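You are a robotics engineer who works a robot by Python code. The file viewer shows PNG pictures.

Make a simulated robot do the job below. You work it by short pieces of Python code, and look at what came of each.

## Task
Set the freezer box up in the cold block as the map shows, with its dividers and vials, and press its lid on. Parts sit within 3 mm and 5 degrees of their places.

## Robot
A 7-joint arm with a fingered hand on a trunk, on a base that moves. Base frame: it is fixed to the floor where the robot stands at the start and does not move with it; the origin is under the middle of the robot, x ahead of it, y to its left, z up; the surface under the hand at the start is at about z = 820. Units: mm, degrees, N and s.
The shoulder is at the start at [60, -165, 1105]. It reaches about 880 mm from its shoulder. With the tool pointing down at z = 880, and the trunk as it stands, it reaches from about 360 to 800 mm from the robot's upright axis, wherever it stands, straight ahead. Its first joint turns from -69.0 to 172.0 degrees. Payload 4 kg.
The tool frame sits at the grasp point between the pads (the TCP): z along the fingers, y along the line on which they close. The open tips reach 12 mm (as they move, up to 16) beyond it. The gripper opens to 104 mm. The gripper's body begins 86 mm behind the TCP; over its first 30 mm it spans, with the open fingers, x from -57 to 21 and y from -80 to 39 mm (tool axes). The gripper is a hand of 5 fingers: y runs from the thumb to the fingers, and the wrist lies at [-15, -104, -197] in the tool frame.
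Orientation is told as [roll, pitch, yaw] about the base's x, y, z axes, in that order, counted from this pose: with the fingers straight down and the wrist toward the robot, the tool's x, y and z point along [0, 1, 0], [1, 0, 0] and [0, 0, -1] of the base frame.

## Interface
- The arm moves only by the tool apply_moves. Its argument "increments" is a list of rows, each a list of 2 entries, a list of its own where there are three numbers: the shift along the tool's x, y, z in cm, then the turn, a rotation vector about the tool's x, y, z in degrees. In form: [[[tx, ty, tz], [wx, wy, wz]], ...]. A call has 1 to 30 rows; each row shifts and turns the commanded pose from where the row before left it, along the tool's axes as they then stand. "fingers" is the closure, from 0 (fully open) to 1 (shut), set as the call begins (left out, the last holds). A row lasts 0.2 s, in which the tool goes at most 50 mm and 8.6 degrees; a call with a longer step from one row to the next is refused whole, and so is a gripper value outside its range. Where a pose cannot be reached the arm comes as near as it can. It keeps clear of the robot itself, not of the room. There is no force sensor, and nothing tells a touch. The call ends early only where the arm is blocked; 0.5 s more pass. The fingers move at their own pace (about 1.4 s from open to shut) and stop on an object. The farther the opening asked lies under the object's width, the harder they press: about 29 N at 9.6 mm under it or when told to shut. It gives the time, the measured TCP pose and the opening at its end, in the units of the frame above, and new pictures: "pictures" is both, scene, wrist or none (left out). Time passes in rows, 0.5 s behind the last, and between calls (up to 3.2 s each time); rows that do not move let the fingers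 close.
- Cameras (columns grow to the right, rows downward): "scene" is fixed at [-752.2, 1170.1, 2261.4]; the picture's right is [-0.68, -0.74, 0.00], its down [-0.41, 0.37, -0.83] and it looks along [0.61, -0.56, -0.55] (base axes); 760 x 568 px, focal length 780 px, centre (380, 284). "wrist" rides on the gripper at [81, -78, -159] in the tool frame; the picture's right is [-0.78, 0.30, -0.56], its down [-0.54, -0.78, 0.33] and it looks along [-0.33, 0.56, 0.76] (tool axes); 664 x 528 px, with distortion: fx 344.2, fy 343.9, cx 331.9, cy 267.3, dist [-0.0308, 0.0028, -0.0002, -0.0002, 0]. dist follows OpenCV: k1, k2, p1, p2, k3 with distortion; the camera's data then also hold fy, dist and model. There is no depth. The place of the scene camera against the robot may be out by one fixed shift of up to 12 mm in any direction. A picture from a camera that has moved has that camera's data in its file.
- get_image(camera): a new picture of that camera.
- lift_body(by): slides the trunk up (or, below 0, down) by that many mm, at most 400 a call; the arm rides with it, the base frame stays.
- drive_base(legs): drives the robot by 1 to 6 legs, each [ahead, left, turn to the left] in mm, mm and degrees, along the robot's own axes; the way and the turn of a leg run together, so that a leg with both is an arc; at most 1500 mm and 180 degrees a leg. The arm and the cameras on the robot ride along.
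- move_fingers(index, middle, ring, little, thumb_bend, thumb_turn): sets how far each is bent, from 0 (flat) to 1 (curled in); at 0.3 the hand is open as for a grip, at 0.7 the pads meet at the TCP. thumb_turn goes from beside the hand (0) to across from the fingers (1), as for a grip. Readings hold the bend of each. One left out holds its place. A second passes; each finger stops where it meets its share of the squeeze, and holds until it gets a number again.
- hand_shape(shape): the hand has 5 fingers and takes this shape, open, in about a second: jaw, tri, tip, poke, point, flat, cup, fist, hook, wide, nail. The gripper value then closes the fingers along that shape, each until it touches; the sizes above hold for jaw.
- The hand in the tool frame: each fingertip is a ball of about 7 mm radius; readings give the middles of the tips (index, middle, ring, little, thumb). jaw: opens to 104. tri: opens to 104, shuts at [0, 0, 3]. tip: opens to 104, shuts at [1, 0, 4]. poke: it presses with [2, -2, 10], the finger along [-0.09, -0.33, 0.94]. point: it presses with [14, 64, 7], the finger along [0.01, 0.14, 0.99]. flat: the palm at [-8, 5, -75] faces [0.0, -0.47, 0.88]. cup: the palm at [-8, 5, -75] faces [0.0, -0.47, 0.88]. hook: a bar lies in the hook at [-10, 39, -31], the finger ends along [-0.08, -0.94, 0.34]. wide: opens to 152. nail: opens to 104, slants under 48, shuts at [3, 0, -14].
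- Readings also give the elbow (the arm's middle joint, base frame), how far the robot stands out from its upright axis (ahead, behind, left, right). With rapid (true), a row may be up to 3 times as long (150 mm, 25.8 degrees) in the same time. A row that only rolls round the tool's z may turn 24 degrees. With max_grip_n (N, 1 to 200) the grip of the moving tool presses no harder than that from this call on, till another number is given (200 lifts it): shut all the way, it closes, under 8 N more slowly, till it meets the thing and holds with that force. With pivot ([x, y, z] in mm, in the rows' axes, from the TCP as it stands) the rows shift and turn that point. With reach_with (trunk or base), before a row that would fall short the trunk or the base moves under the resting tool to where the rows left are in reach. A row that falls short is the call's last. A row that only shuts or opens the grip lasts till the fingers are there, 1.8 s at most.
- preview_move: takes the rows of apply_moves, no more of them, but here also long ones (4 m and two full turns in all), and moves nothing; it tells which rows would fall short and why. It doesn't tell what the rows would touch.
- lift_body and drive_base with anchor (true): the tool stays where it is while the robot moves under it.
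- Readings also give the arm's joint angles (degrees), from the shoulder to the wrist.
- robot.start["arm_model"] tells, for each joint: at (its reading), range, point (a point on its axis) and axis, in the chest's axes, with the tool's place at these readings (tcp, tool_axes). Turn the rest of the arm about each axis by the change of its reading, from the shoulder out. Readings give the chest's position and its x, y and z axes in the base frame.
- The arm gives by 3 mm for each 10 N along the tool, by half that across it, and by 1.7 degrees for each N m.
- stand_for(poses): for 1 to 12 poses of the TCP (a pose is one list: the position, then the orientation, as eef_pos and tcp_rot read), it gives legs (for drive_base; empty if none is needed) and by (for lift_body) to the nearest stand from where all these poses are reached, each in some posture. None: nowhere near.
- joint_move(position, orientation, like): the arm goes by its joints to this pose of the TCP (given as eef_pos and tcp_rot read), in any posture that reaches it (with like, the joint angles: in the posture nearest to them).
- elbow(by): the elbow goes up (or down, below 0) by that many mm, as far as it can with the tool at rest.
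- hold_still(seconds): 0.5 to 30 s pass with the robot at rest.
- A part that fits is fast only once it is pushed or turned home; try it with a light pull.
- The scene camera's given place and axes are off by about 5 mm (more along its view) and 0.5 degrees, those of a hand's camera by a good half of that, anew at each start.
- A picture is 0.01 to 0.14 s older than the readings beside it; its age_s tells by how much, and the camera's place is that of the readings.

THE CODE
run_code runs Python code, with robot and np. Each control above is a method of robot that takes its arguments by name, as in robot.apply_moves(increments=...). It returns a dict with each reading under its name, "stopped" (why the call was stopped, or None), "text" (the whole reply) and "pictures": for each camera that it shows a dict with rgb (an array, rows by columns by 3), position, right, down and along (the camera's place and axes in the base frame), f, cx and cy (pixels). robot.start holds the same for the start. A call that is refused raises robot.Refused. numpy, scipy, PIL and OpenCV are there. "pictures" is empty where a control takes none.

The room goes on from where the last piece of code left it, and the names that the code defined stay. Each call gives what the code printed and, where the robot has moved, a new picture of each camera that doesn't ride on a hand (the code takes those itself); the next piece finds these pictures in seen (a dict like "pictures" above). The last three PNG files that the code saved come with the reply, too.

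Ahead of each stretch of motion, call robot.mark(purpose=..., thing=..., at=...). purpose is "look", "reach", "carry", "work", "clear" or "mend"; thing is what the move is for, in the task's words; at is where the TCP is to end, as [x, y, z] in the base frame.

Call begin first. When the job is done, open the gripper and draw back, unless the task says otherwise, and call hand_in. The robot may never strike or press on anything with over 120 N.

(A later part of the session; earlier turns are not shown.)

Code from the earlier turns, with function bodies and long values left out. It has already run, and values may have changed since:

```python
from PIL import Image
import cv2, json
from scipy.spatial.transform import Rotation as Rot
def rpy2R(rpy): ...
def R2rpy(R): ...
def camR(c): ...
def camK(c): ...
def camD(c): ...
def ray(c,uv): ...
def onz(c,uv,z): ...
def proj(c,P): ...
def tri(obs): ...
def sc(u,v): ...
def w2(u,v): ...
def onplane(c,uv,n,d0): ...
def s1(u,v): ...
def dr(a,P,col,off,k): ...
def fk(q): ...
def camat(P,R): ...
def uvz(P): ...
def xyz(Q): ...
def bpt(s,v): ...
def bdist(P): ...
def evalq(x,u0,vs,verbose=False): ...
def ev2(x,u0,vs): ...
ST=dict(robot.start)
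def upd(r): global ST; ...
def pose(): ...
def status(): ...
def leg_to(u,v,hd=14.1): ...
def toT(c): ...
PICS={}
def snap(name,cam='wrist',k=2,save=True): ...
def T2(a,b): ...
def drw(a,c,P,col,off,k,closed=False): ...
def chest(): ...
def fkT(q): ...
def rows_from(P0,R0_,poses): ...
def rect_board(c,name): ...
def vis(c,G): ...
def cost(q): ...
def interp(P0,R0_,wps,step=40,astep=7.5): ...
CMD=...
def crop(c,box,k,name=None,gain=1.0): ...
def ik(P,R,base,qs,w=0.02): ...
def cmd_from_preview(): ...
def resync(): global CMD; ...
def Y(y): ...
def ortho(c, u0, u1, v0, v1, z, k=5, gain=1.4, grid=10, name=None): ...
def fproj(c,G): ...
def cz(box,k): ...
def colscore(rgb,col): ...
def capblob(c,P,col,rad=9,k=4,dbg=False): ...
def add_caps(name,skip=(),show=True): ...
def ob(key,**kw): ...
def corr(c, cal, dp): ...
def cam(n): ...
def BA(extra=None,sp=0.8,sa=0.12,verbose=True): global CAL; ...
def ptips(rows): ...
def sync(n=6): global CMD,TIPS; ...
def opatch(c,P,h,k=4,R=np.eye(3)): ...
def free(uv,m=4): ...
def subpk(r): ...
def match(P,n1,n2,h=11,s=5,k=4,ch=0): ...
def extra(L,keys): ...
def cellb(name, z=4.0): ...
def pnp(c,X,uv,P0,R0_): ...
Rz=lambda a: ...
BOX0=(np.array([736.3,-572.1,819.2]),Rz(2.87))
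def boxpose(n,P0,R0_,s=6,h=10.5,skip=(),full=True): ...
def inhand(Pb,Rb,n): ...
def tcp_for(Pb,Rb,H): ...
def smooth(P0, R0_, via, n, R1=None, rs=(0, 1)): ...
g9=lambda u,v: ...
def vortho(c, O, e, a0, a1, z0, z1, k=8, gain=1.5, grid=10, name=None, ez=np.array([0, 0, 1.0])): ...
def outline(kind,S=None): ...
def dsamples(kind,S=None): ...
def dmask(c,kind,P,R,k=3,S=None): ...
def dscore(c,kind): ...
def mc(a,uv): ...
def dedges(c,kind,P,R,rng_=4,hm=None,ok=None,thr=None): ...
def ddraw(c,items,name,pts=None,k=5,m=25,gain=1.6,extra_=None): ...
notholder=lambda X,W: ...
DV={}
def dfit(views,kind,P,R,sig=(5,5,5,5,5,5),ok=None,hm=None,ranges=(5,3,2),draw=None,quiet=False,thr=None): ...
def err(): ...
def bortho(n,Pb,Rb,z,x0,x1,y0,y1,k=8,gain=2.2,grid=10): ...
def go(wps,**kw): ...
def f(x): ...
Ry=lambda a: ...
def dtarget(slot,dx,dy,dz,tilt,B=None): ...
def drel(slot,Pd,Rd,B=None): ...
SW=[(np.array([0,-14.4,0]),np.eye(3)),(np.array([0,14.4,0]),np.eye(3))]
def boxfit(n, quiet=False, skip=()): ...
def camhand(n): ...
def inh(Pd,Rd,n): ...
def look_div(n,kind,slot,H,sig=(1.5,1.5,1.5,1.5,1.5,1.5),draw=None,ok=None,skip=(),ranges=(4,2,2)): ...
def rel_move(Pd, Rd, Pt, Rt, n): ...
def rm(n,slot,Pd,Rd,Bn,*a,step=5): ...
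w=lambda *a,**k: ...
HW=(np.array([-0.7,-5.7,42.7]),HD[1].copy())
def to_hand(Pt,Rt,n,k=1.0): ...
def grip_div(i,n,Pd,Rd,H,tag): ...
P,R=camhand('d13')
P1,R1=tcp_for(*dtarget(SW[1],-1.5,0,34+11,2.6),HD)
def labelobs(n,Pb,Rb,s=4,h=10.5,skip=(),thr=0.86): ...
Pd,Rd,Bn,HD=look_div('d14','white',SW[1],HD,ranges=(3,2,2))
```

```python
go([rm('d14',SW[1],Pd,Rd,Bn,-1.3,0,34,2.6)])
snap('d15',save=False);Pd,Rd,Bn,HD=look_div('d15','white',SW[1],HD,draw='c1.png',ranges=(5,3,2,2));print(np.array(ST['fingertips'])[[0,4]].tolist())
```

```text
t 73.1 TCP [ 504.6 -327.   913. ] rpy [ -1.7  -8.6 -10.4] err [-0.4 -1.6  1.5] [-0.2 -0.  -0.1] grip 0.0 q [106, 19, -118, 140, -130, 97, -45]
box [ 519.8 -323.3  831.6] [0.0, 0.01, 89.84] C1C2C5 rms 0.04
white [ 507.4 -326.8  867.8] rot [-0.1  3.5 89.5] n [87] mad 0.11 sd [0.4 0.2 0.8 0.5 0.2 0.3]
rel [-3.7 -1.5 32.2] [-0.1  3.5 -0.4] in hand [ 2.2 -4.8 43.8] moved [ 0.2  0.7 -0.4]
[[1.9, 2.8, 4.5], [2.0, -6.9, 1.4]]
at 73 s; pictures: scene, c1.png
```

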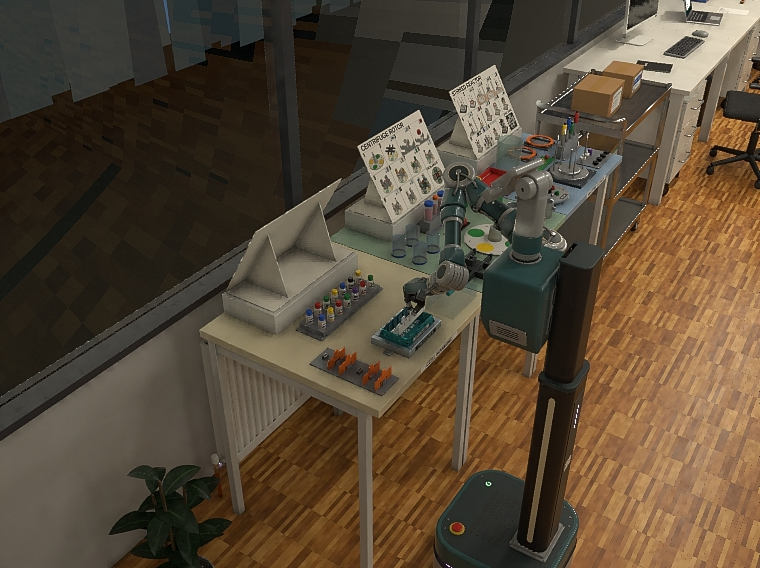

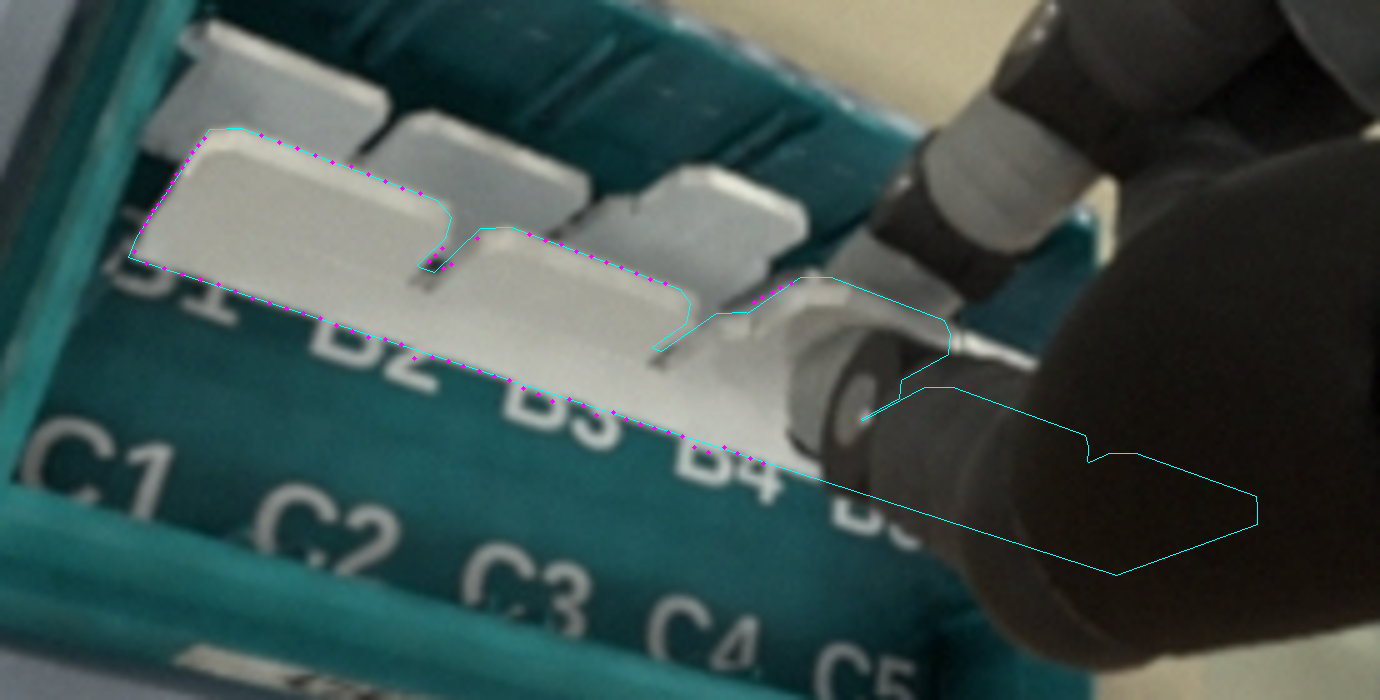

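```python
H0=(np.array([1.6,-5.3,41.4]),HD[1])
nolab=lambda X,W:~((X[:,2]>30)&(np.abs(X[:,0])<20))
for n in('d14','d15'): Pd,Rd,Bn,HD=look_div(n,'white',SW[1],H0,sig=(1.5,1.5,.4,1.5,1.5,1.5),ranges=(5,3,2,2),ok=nolab)
w=lambda *a,**k:rm('d15',SW[1],Pd,Rd,Bn,*a,**k)
go([w(-2.2,0,34,2.6),w(-0.3,0,33.5,2.6)])
snap('d16',save=False);Pd,Rd,Bn,HD=look_div('d16','white',SW[1],(H0[0],HD[1]),sig=(1.5,1.5,.4,1.5,1.5,1.5),ranges=(5,3,2,2),ok=nolab,draw='c1.png')
crop(PICS['d16'],(150,265,270,385),9,'c2.png',2.0);
```

```text
box [ 519.2 -322.2  830.9] [0.05, 0.05, 89.93] B2B3B4C1C2C3C4C5 rms 0.08
white [ 504.4 -322.7  880.8] rot [ 0.6  2.6 87.5] n [77] mad 0.11 sd [0.2 0.2 0.4 0.4 0.2 0.2]
rel [-0.7  0.9 45.9] [ 0.5  2.5 -2.4] in hand [ 2.5 -5.5 41.4] moved [-0.5 -0.4  0.3]
box [ 519.8 -323.3  831.6] [0.0, 0.01, 89.84] C1C2C5 rms 0.04
white [ 506.3 -326.3  870.2] rot [-0.6  3.3 89.5] n [81] mad 0.09 sd [0.2 0.2 0.4 0.4 0.2 0.2]
rel [-3.2 -0.4 34.6] [-0.6  3.3 -0.3] in hand [ 2.4 -5.6 41.2] moved [-0.6 -0.2  0. ]
t 73.9 TCP [ 507.3 -323.1  911. ] rpy [ -0.9  -7.6 -10. ] err [ 2.2 -0.1  0.6] [0.  0.2 0.1] grip 0.0 q [106, 19, -118, 140, -130, 96, -45]
box [ 519.8 -322.6  831.6] [0.0, 0.02, 89.84] C1C2C3C5 rms 0.05
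white [ 506.7 -322.2  869.2] rot [ 0.1  2.5 89.9] n [78] mad 0.11 sd [0.2 0.2 0.4 0.4 0.2 0.3]
rel [ 0.2 -0.8 33.6] [0.1 2.5 0.1] in hand [ 2.4 -5.6 41.3] moved [ 0.   0.1 -0.1]
at 74 s; pictures: scene, c1.png, c2.png
```

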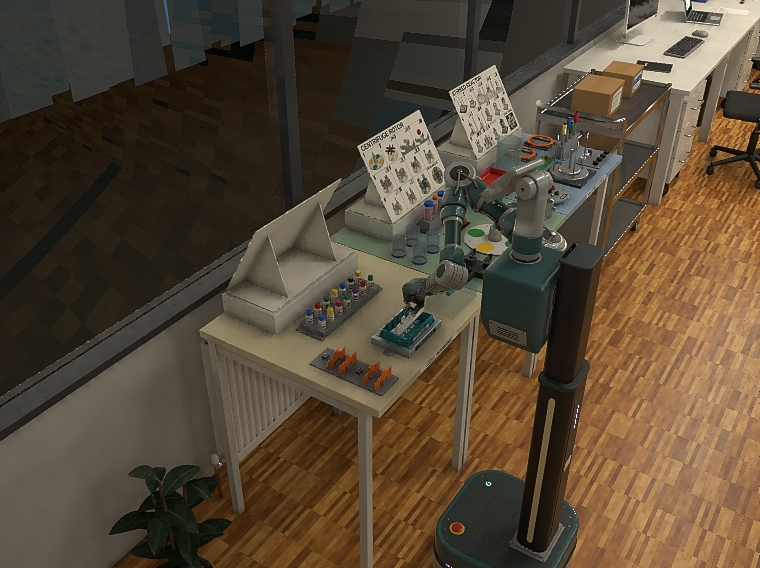

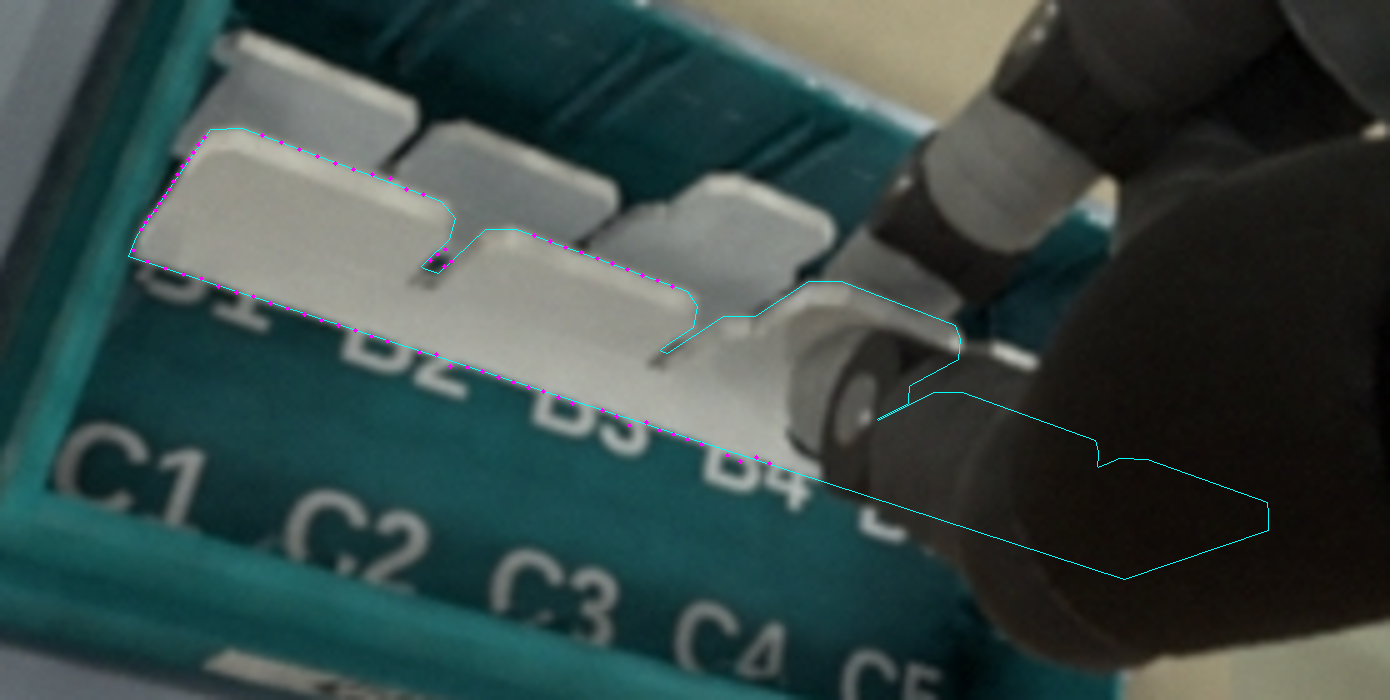

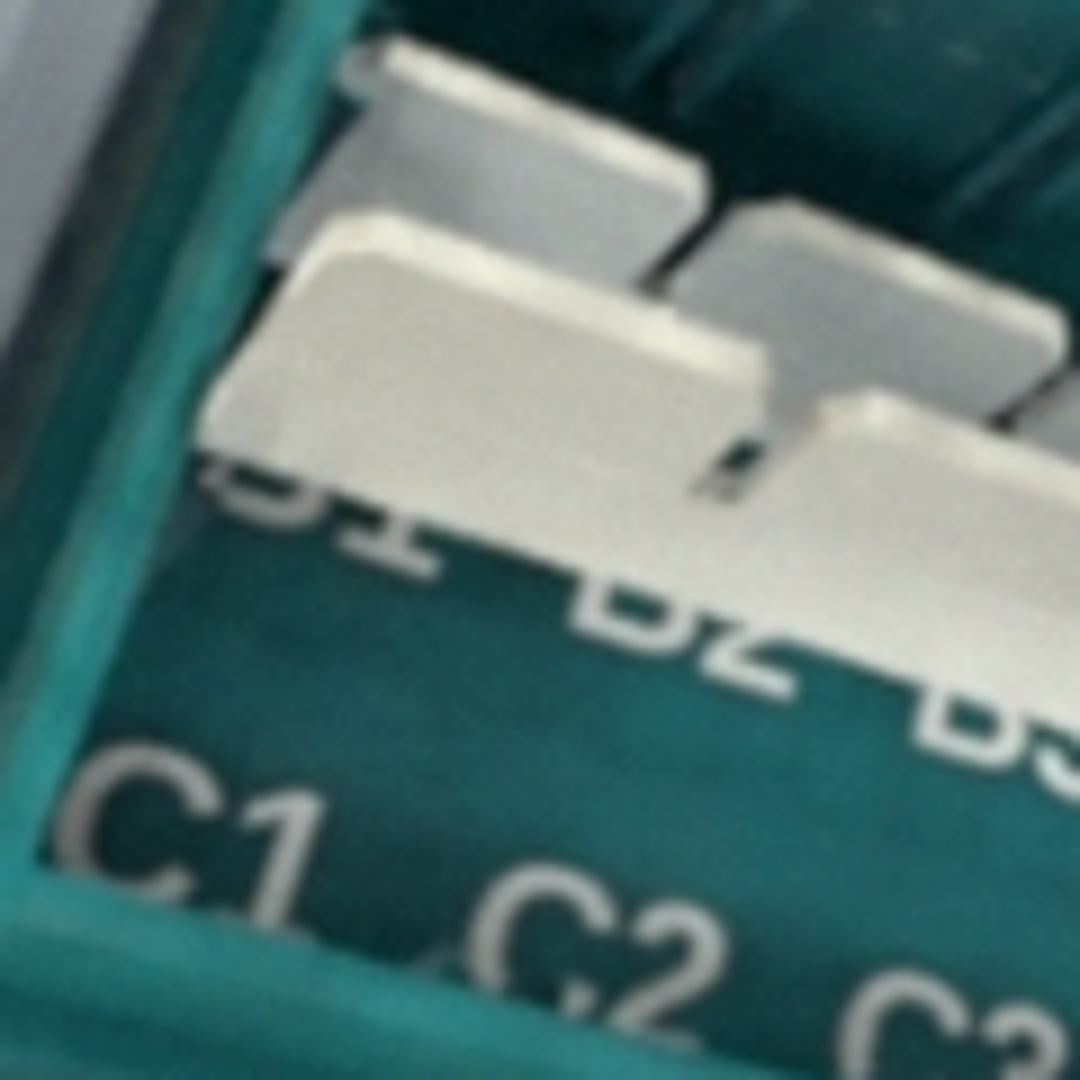

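```python
w=lambda *a,**k:rm('d16',SW[1],Pd,Rd,Bn,*a,**k)
go([w(1.1,-0.4,31.5,1.2),w(1.3,-0.4,28,0),w(1.2,-0.4,21,0,step=4)])
snap('d17',save=False);Pd,Rd,Bn,HD=look_div('d17','white',SW[1],HD,sig=(1.5,1.5,.5,1.5,2,1.5),draw='c1.png',ok=lambda X,W:(X[:,0]<68)&nolab(X,W),ranges=(6,4,2,2))
```

```text
t 75.2 TCP [ 506.4 -322.9  898.2] rpy [  1.4  -7.3 -10.3] err [1.8 0.9 0.5] [-0.2  0.2  0.2] grip 0.0 q [104, 20, -120, 140, -135, 94, -44]
box [ 520.9 -320.9  831.8] [0.0, 0.01, 89.91] C1C2 rms 0.02
white [ 507.1 -319.8  856.6] rot [ 1.3 -0.2 90.1] n [70] mad 0.06 sd [0.2 0.6 0.5 1.  0.3 0.5]
rel [ 1.  -0.1 20.8] [ 1.2 -0.2  0.2] in hand [ 2.4 -6.  41.2] moved [ 1.3 -0.3  0.2]
at 75 s; pictures: scene, c1.png
```

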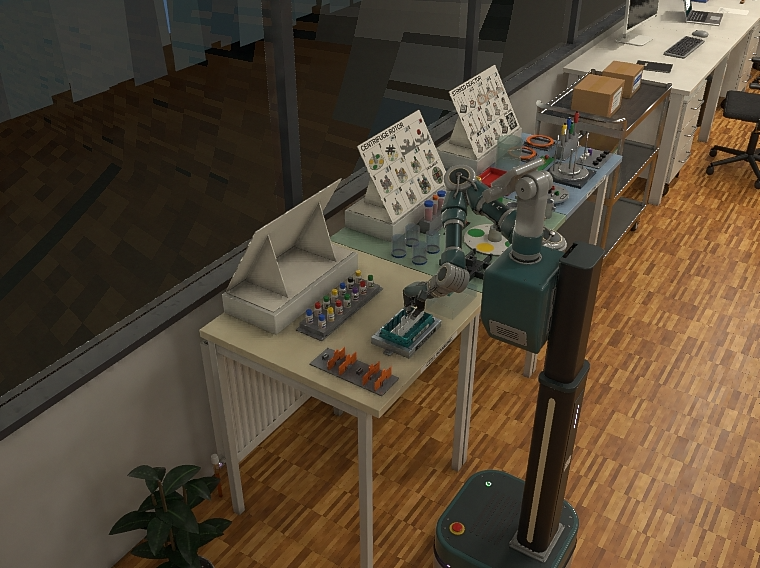

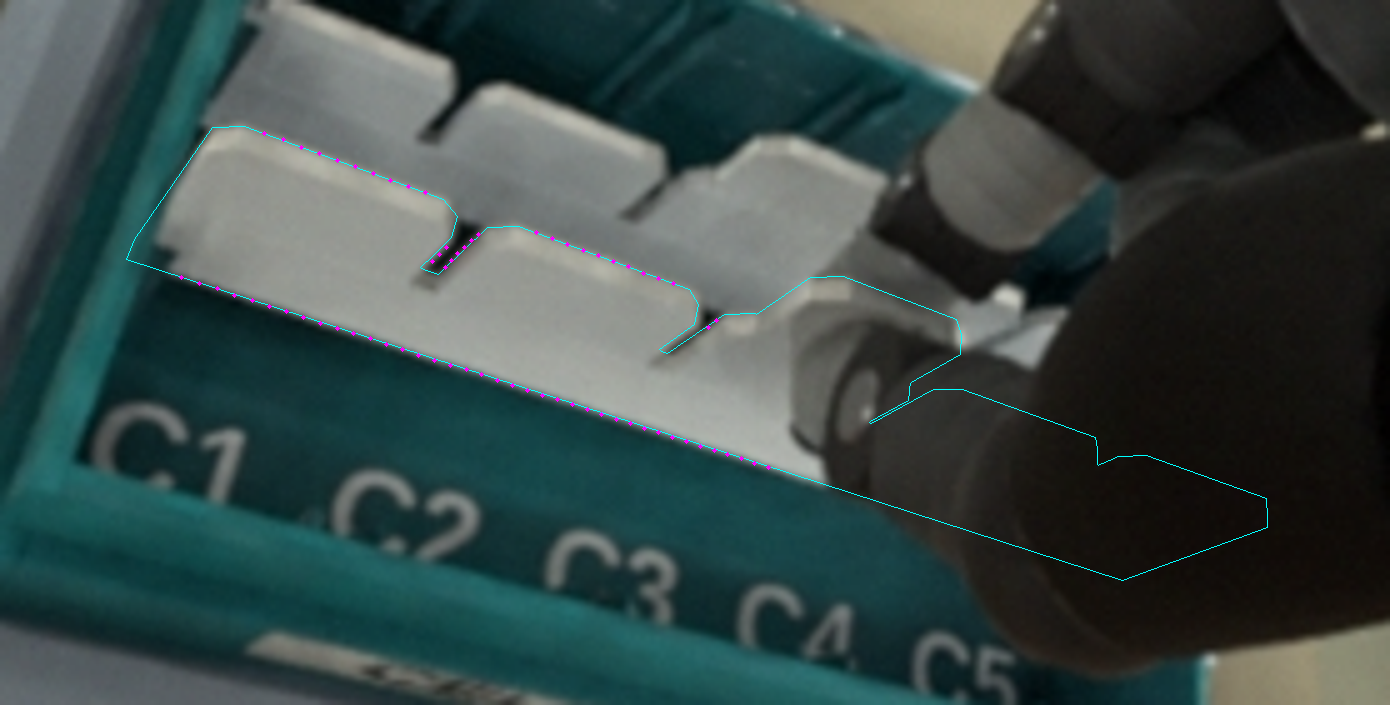

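```python
go([(CMD[0]+[0,-0.8,-16],CMD[1],6),(CMD[0]+[0,-0.8,-22],CMD[1],3)])
snap('d18',save=False);Pd,Rd,Bn,HD=look_div('d18','white',SW[1],HD,sig=(1.5,1.5,.5,1.5,2,1.5),draw='c1.png',ok=lambda X,W:(X[:,0]<66)&nolab(X,W),ranges=(6,4,2,2))
```

```text
t 76.6 TCP [ 506.7 -324.5  876. ] rpy [  1.5  -7.4 -10.3] err [2.1 0.1 0.3] [-0.1  0.1  0.2] grip 0.0 q [101, 20, -123, 139, -139, 94, -42]
box [ 521.1 -321.7  831. ] [-0.01, -0.0, 89.78] C1C2C3 rms 0.03
white [ 507.4 -321.   833.8] rot [ 1.6 -0.8 90.1] n [69] mad 0.05 sd [0.2 0.7 0.5 1.  0.3 0.5]
rel [ 0.6 -0.1 -1.2] [ 1.6 -0.8  0.4] in hand [ 2.7 -6.  41.1] moved [ 0.5 -0.5  0. ]
at 77 s; pictures: scene, c1.png
```

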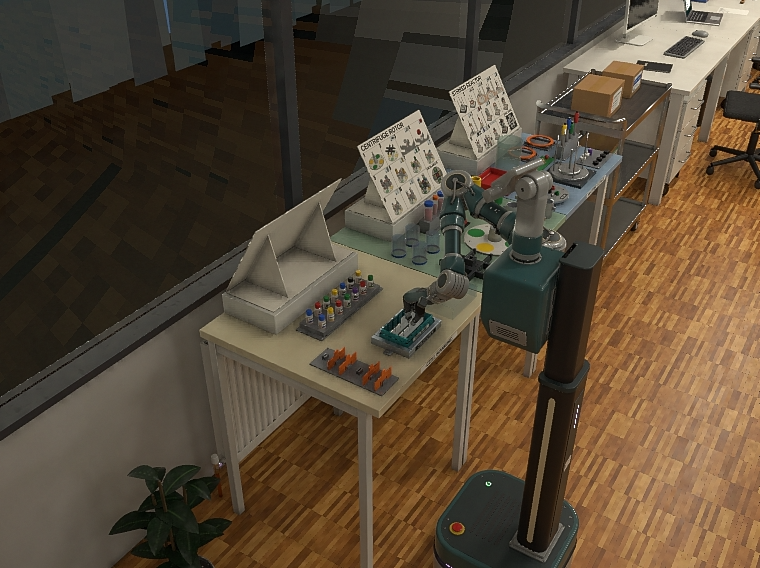

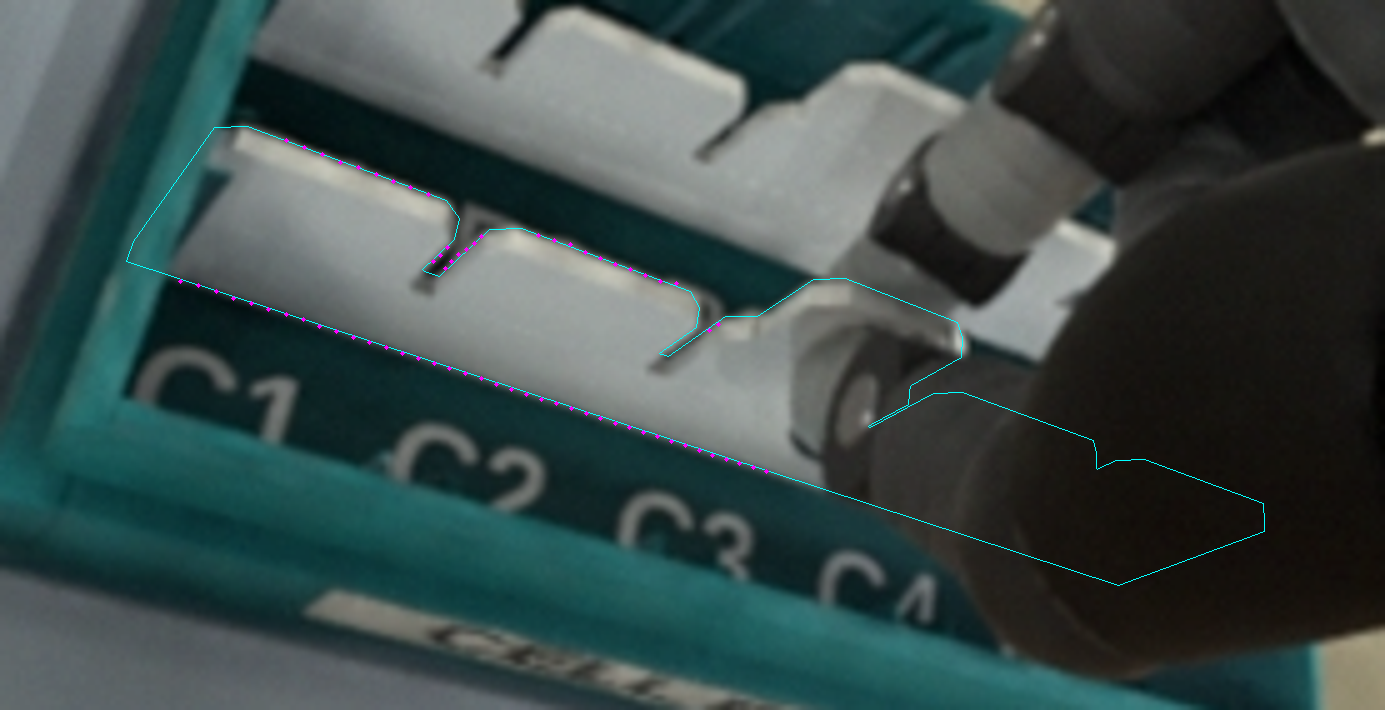

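```python
robot.mark(purpose='clear',thing='white divider',at=xyz(CMD[0]+[0,0,30]).tolist())
go([(CMD[0]+[0,0,28],CMD[1],14)],fingers=0.88,pre=2)
snap('d19');Bn=boxfit('d19');BOXP=np.r_[Bn[0][:2],831.4];BOXR=Rz(Rot.from_matrix(Bn[1]).as_euler('xyz',degrees=True)[2])
for s_ in SW:
    Pd,Rd=dfit([cam('d19')],'white',*dtarget(s_,0,0,0,0,Bn),sig=(1,1,2,1,1,1),ok=lambda X,W:X[:,0]<66);print(drel(s_,Pd,Rd,Bn))
HO=(np.array([0.3,-5.7,42.7]),Rot.from_matrix([HW[1],HD[1]]).mean().as_matrix())
for sg in(-1,1):
  for x in(43.2,14.4,-14.4,-43.2):
    slot=(np.array([x,0,0]),Rz(90*sg));P1,R1=tcp_for(*dtarget(slot,0,0,0,0),HO)
    Pg,Rg=tcp_for(DV[2][1],Rz(90),HO)
    ps=[(Pg+[0,0,60],Rg),(Pg,Rg),(Pg+[0,0,70],Rg),(P1+[0,0,70],R1),(P1,R1)]
    t_=robot.preview_move(increments=rows_from(*CMD,ps))['text'].split('\n')[0]
    print(sg,x,R2rpy(R1),ik(P1,R1,(116.6,-314,1152),np.array(ST['joint angles'])),t_)
```

```text
t 78.7 TCP [ 505.3 -322.   905.2] rpy [  1.6  -7.5 -10.3] err [0.7 2.6 1.5] [ 0.  -0.   0.2] grip 10.7 q [105, 21, -119, 141, -133, 95, -44]
box [ 520.3 -322.1  830.9] [-0.01, -0.0, 89.99] C1C2C3 rms 0.03
white [ 535.1 -321.8  835.8] rot [ 0.1 -0.3 90.2] n [85] mad 0.07 sd [0.5 0.5 1.  0.7 0.2 0.4]
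(array([0.2, 0. , 1. ]), array([ 0.1, -0.3,  0.2]))
white [ 506.1 -321.7  834.9] rot [ 0.1 -0.3 90. ] n [84] mad 0.07 sd [0.4 0.5 1.1 0.7 0.2 0.3]
(array([0.3, 0.3, 0.1]), array([ 0.1, -0.3,  0. ]))
-1 43.2 [   1.7   -8.2 -102.2] (array([  99.6,   -4.4, -116.4,   91.1,  -71.4,  107.4,   12.7]), np.float64(0.02070143250957554)) every row is in reach
-1 14.4 [   1.7   -8.2 -102.2] (array([ 100.8,   -0.2, -117.7,   95.9,  -72.4,  106. ,   12.7]), np.float64(0.018772521325774966)) every row is in reach
-1 -14.4 [   1.7   -8.2 -102.2] (array([ 101.8,    4.1, -119. ,  100.3,  -73.7,  105. ,   12.5]), np.float64(0.017271794863528298)) every row is in reach
-1 -43.2 [   1.7   -8.2 -102.2] (array([ 102.7,    8.5, -120.2,  104.2,  -75.5,  104.2,   11.9]), np.float64(0.016065137514123407)) every row is in reach
1 43.2 [ 1.7 -8.2 77.8] (array([ 118.5,   29.1, -143.8,  121.8, -158.6,   -0.8, -105.4]), np.float64(0.029771357088224214)) every row is in reach
1 14.4 [ 1.7 -8.2 77.8] (array([ 120.1,   33.4, -147. ,  122.7, -164. ,   -3.4, -103.5]), np.float64(1.0834520249865656)) would fall short: row 4, 5 (row 4: joint 7 at its end (1 is at the shoulder); short by 14.0 mm and 6.0 degrees; another posture of the arm reaches the last pose; with reach_with the robot looks for a place from which the rows are in reach)
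1 -14.4 [ 1.7 -8.2 77.8] (array([ 120. ,   40.2, -147. ,  126.3, -100.4,    2.8, -172. ]), np.float64(12.625584417917528)) would fall short: row 4, 5 (row 4: joint 7 at its end (1 is at the shoulder); short by 22.0 mm and 8.0 degrees; another posture of the arm reaches the last pose; with reach_with the robot looks for a place from which the rows are in reach)
1 -43.2 [ 1.7 -8.2 77.8] (array([ 120. ,   46.8, -147. ,  128.2, -104.9,    6.5, -172. ]), np.float64(20.773124630119252)) would fall short: row 4, 5 (row 4: joint 7 at its end (1 is at the shoulder); short by 34.0 mm and 11.0 degrees; another posture of the arm reaches the last pose; with reach_with the robot looks for a place from which the rows are in reach)
at 79 s; pictures: scene, d19.png
```

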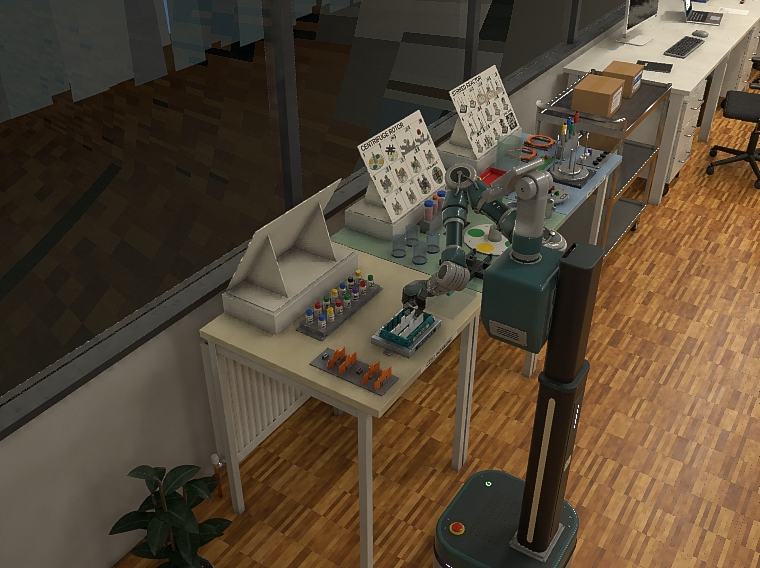

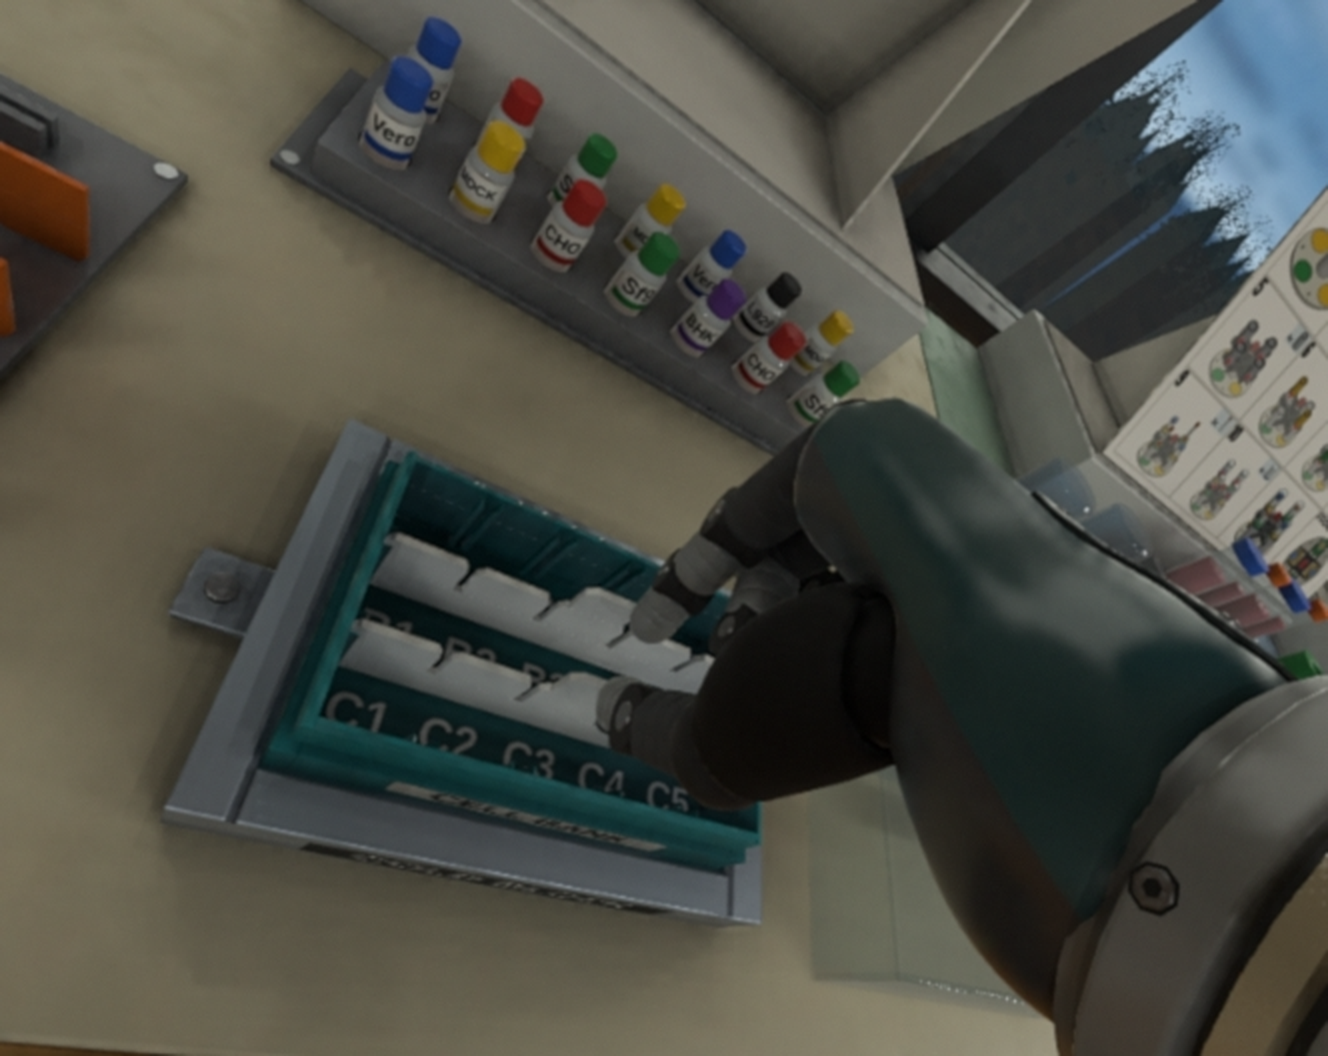

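```python
SO=[(np.array([x,0,0]),Rz(-90)) for x in(-43.2,-14.4,14.4,43.2)]
def reach_div(i,tag,n=12):
    Pg,Rg=tcp_for(DV[i][1],Rz(90),HO)
    robot.mark(purpose='reach',thing='orange divider',at=xyz(Pg).tolist())
    mid=(CMD[0]+Pg)/2;mid[2]=925
    go(smooth(*CMD,[mid,Pg+[0,-8,36],Pg+[0,0,20]],n,Rg,(0,0.9)),fingers=0.84,astep=8.5)
    snap(tag,save=False);Pd,Rd=dfit([cam(tag)],'orange',DV[i][1],Rz(90),sig=(3,3,.5,.3,.3,1),ok=notholder,draw='c2.png')
    assert np.linalg.norm(Pd-DV[i][1])<4
    return Pd,Rd
def carry_div(k,h,tag,dz):
    H=(h[0],HO[1]);P1,R1=tcp_for(*dtarget(SO[k],0,0,dz,0),H)
    robot.mark(purpose='carry',thing='orange divider',at=xyz(P1-[0,0,dz]).tolist())
    up=[(CMD[0]+[0,0,14],CMD[1],7),(CMD[0]+[0,0,34],CMD[1],20)]
    mid=(CMD[0]+P1)/2;mid[2]=948
    go(up+smooth(up[-1][0],CMD[1],[CMD[0]+[0,-12,62],mid,np.r_[P1[:2]+[0,14],max(941,P1[2]+8)],P1],16,R1,(0.12,0.9)),astep=8.5)
    snap(tag);return H
Pd,Rd=reach_div(1,'e1',8)
h=grip_div(1,'e1',Pd,Rd,HO,'e2')
H0=carry_div(0,h,'e3',44)
Pd,Rd,Bn,HD=look_div('e3','orange',SO[0],H0,sig=(1.5,1.5,.4,2,2,3),draw='c1.png',ranges=(7,4,2,2))
```

```text
t 81.4 TCP [616.1 -94.7 887.6] rpy [  1.6  -8.  -12.2] err [ 0.9 -2.5 -0.3] [-0.   0.2 -0.1] grip 13.9 q [86, -9, -100, 88, -136, 97, -68]
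orange [617.3 -93.  824.7] rot [-0.1  0.  89.9] n [48] mad 0.07 sd [0.2 0.2 0.5 0.3 0.2 0.3]
t 82.3 TCP [614.3 -90.7 866.6] rpy [  1.7  -8.2 -12.2] err [-0.4  0.2 -0.1] [-0.1  0.1 -0. ] grip 13.9 q [79, -9, -98, 87, -143, 98, -70]
orange [617.1 -93.  824.3] rot [-0.3  0.1 89.9] n [39] mad 0.12 sd [0.5 0.3 0.9 0.3 0.2 0.5]
in hand [-0.3 -5.2 41.2] wanted [ 0.3 -5.7 42.7]
t 83.4 TCP [614.4 -90.7 866.7] rpy [  1.8  -8.2 -12.3] err [-0.3  0.2 -0. ] [ 0.   0.1 -0.1] grip 0.2 q [79, -9, -98, 87, -143, 98, -70]
[[1.6, 5.1, 3.8], [0.6, -6.1, 2.8]]
t 88.3 TCP [ 520.  -363.8  922.4] rpy [   1.5   -8.  -102.3] err [0.  0.5 1.5] [ 0.2  0.1 -0.1] grip 0.2 q [110, 9, -120, 106, -70, 105, 10]
box [ 520.7 -322.3  832.1] [-0.01, 0.01, 90.1] A2A4 rms 0.03
orange [ 522.4 -363.8  880.1] rot [ 1.  -0.1 -2.3] n [51] mad 0.15 sd [0.3 0.2 0.4 0.3 0.6 0.4]
rel [ 1.2  1.5 44. ] [ 1.  -0.1 -2.4] in hand [ 0.1 -4.8 41.2] moved [ 0.8 -0.3 -2.3]
at 88 s; pictures: scene, c2.png, e3.png, c1.png
```

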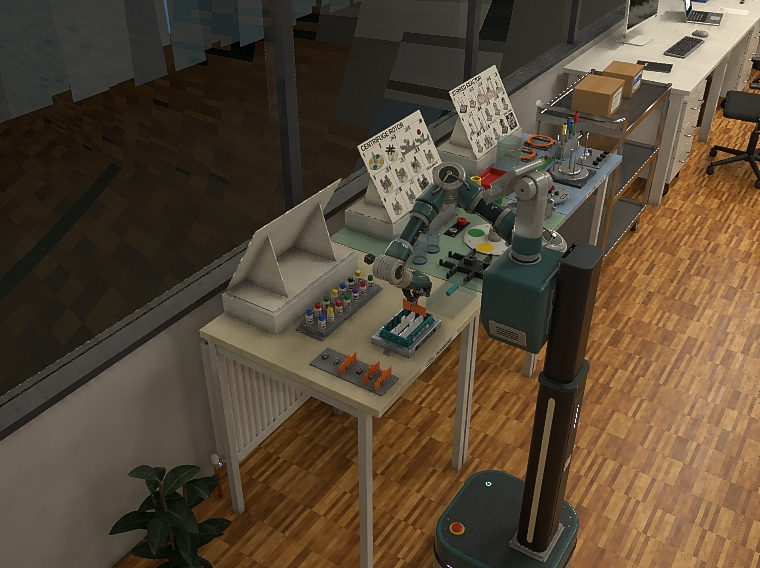

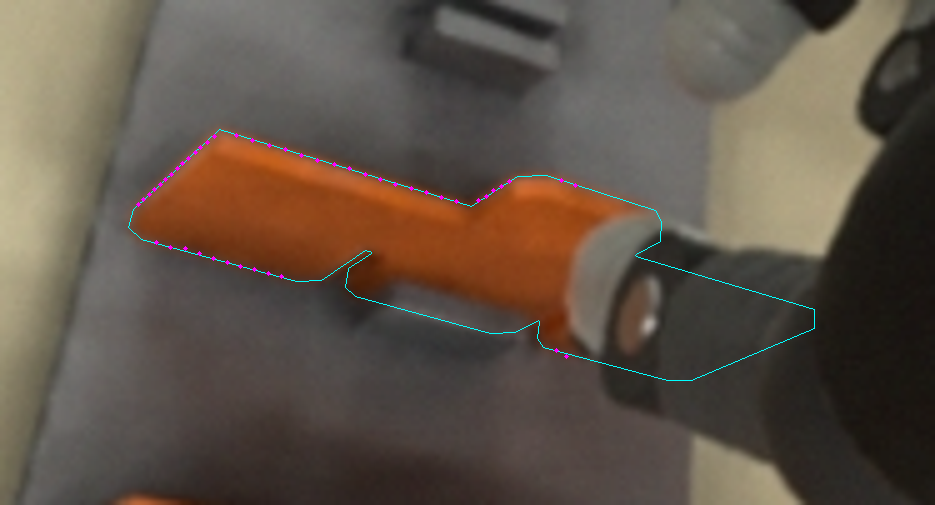

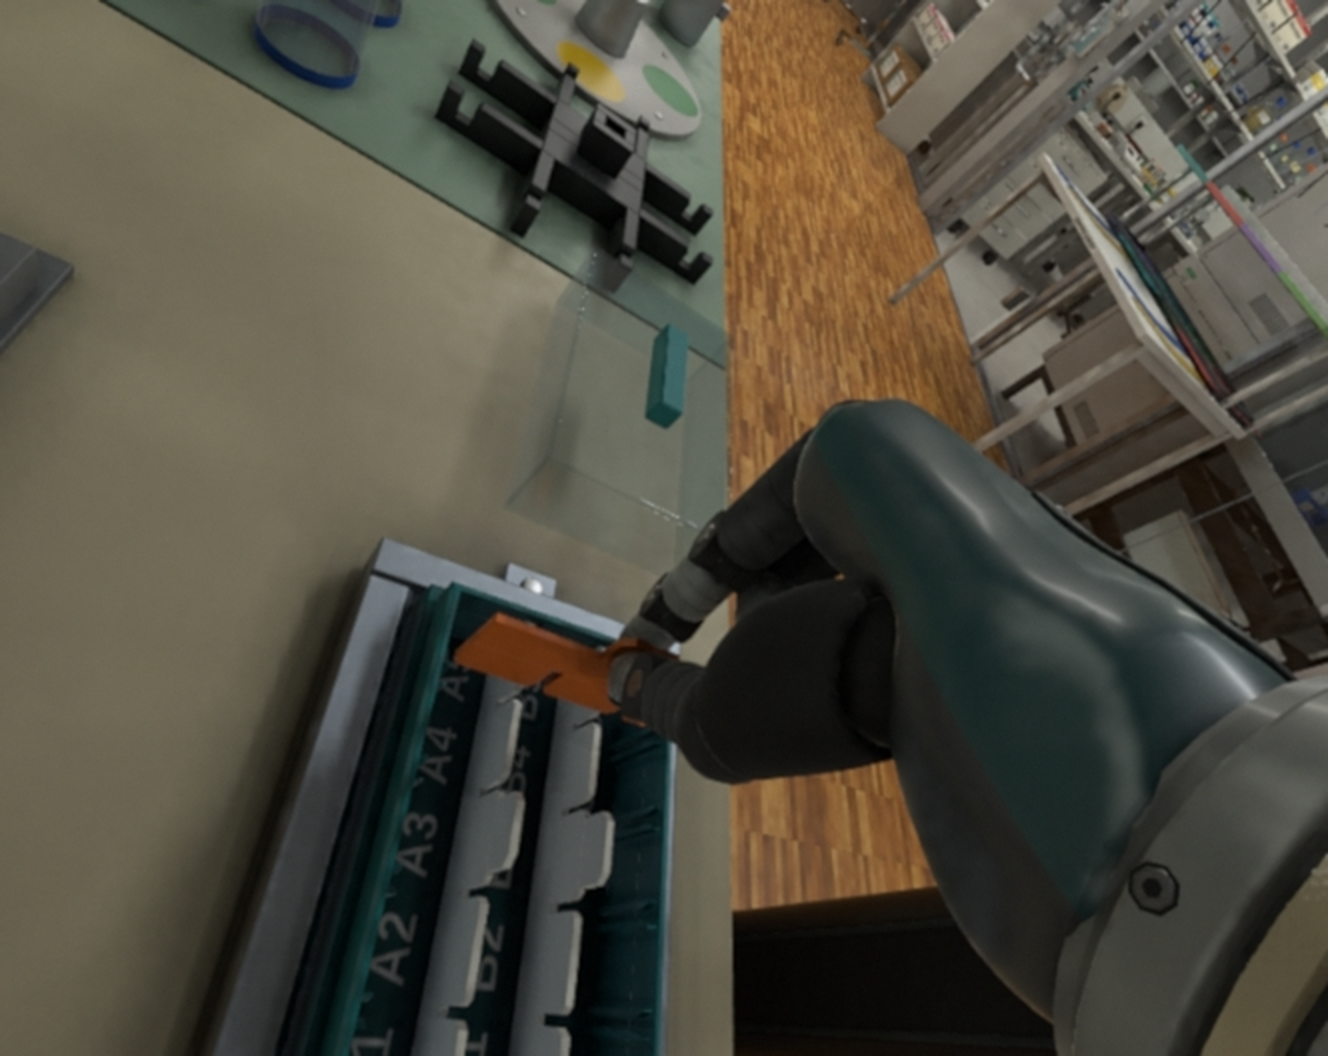

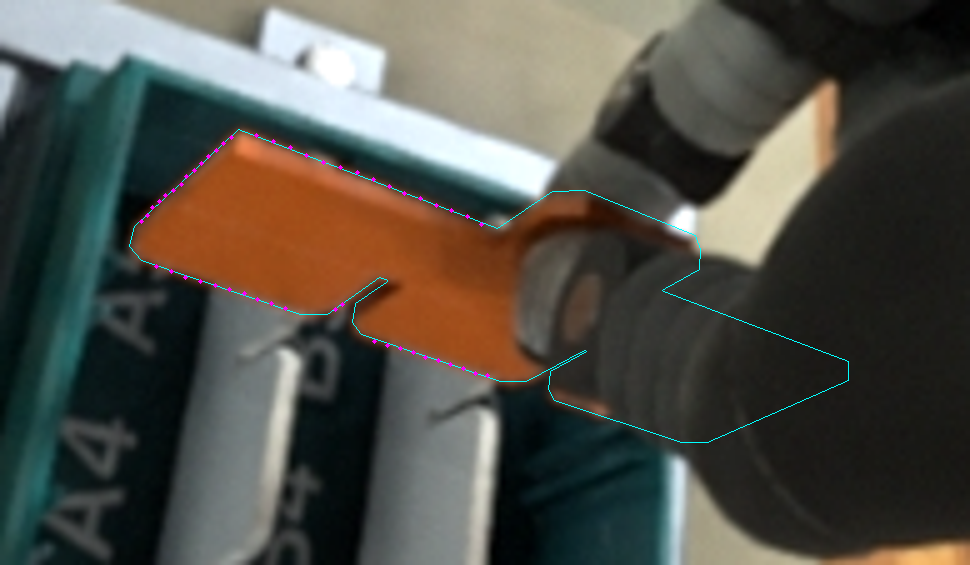

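```python
def chk_white(n,Bn,name=None):
    it=[]
    for s_ in SW:
        P_,R_=dfit([cam(n)],'white',*dtarget(s_,0,0,0,0,Bn),sig=(1,1,.5,.3,.3,.5),ok=lambda X,W:(np.abs(X[:,0])<66)&(X[:,2]>20),quiet=True,ranges=(3,2,2));print('white rel',*drel(s_,P_,R_,Bn));it.append(('white',)+dtarget(s_,0,0,0,0,Bn))
    if name: ddraw(cam(n),it,name,k=4,extra_=[np.array([[71.1,41.5,38],[71.1,-42.6,38],[-71,-42.6,38],[-71,41.5,38],[71.1,41.5,38]])@Bn[1].T+Bn[0]])
chk_white('e3',Bn,'c2.png')
go([rm('e3',SO[0],Pd,Rd,Bn,0,0,36,0,step=4)])
snap('e4',save=False);Pd,Rd,Bn,HD=look_div('e4','orange',SO[0],(H0[0],HD[1]),sig=(1.5,1.5,.4,2,2,2),draw='c1.png')
```

```text
white rel [-0.4 -0.6  0. ] [ 0.  -0.  -0.1]
white rel [0.1 0.2 0.1] [ 0.1  0.1 -0.1]
t 89.2 TCP [ 520.4 -365.8  912.5] rpy [  1.5  -9.2 -99.8] err [ 1.5 -0.6 -0.3] [-0.   0.2 -0.1] grip 0.2 q [109, 8, -121, 106, -71, 105, 9]
box [ 521.1 -323.4  831.4] [-0.0, 0.0, 89.97] A4 rms 0.0
orange [ 522.6 -366.8  871.7] rot [-0.2 -0.1  0.4] n [51] mad 0.16 sd [0.4 0.2 0.4 0.3 0.6 0.4]
rel [ 1.  -0.3 36.3] [-0.2 -0.1  0.5] in hand [ 0.3 -4.8 41.2] moved [ 0.  -0.4  0.3]
at 89 s; pictures: scene, c2.png, c1.png
```

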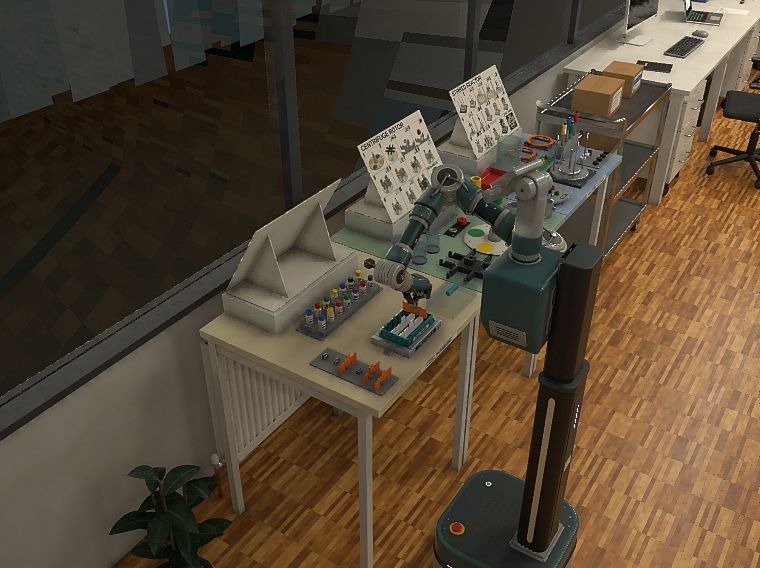

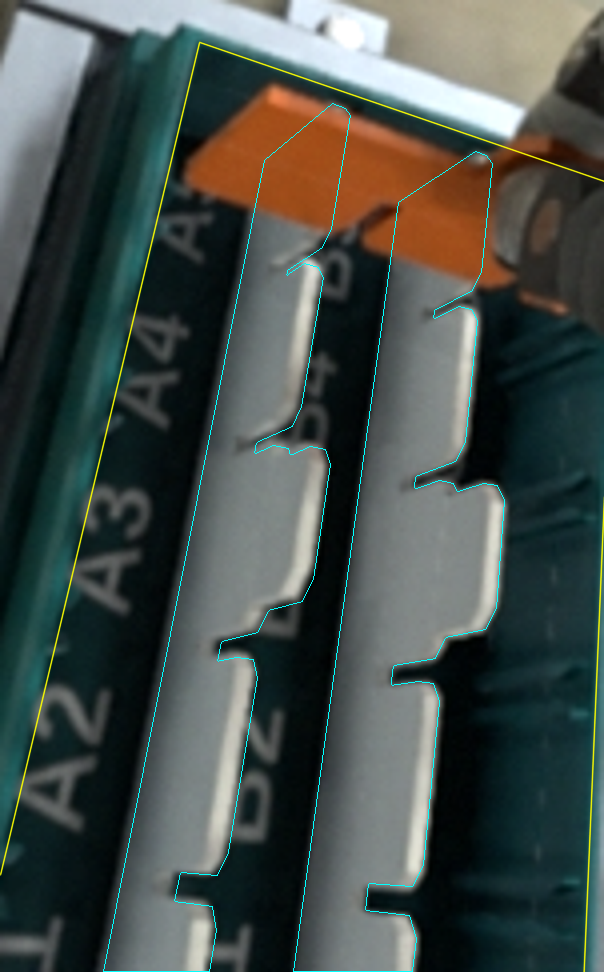

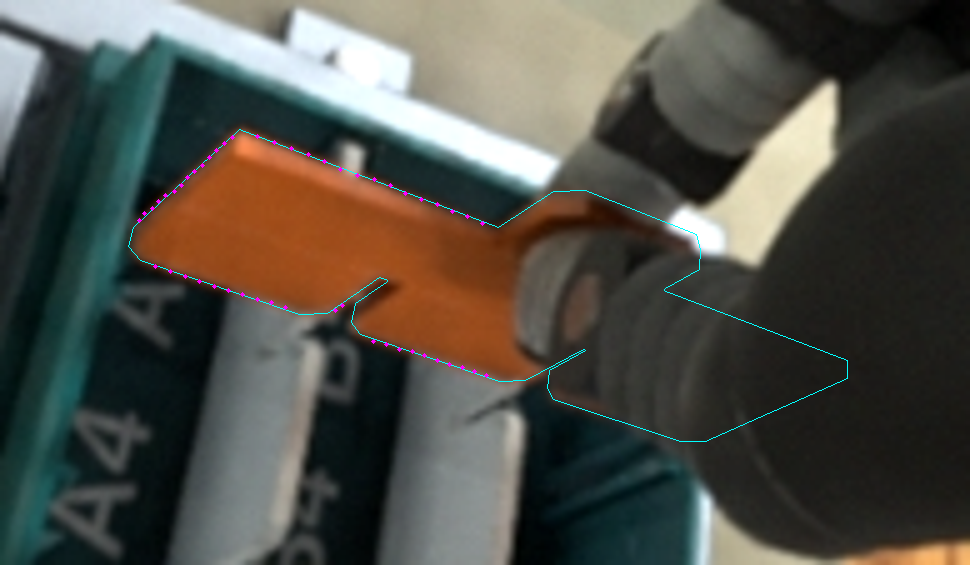

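```python
okO=lambda X,W:(X[:,2]>18)&(X[:,0]<38)
def okrim(dz): return lambda X,W:((X[:,2]+dz>36)|(X[:,2]>30))&((X[:,0]<39)|(X[:,2]+dz>36))
def insert_orange(k,n,Pd,Rd,Bn,HD,tag):
    rel,_=drel(SO[k],Pd,Rd,Bn);a=np.r_[rel[:2]*0.4]
    go([rm(n,SO[k],Pd,Rd,Bn,a[0],a[1],23,0,step=4)])
    snap(tag+'a',save=False);H1=HD;Pd,Rd,Bn,HD=look_div(tag+'a','orange',SO[k],HD,sig=(1,1,1.5,2,2,2),draw='c1.png',ok=okrim(23),ranges=(5,3,2))
    rel,ang=drel(SO[k],Pd,Rd,Bn)
    assert abs(rel[2]-23)<3 and np.abs(rel[:2]).max()<1.8 and np.abs(ang).max()<2.5,'look first'
    d=rel[2]+0.8
    go([(CMD[0]+[0,0,-d+6],CMD[1],6),(CMD[0]+[0,0,-d],CMD[1],3)])
    snap(tag+'b',save=False);return look_div(tag+'b','orange',SO[k],HD,sig=(1,1,1.5,2,2,2),draw='c2.png',ok=okrim(0),ranges=(5,3,2))
Pd,Rd,Bn,HD=insert_orange(0,'e4',Pd,Rd,Bn,HD,'e5')
```

```text
t 90.3 TCP [ 518.7 -366.6  898.5] rpy [   1.3   -9.1 -100.1] err [ 0.3 -1.4 -1.1] [-0.1  0.3  0.1] grip 0.2 q [108, 7, -122, 106, -72, 104, 10]
box [ 519.7 -323.8  831.9] [-0.01, 0.01, 90.0] A3A4 rms 0.02
orange [ 519.4 -368.5  857.7] rot [-0.5 -0.5 -0.4] n [24] mad 0.09 sd [0.6 0.8 1.3 1.4 1.  0.8]
rel [-0.8 -1.6 21.8] [-0.5 -0.5 -0.4] in hand [ 0.3 -4.9 41.3] moved [-0.3 -0.3 -0.3]
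t 91.6 TCP [ 517.4 -366.1  879.9] rpy [   1.4   -9.  -100.1] err [-1.  -0.9  2.9] [-0.   0.1  0.1] grip 0.2 q [105, 7, -123, 105, -74, 102, 11]
box [ 520.5 -322.8  831.1] [0.0, 0.0, 89.85] A2A3 rms 0.02
orange [ 520.  -366.8  836.3] rot [-0.3 -0.5 -0.4] n [14] mad 0.15 sd [1.  0.8 1.3 1.6 1.7 1.1]
rel [-0.8 -0.9  1.2] [-0.3 -0.5 -0.3] in hand [ 0.3 -4.8 41.2] moved [0.2 0.  0.1]
at 92 s; pictures: scene, c1.png, c2.png
```

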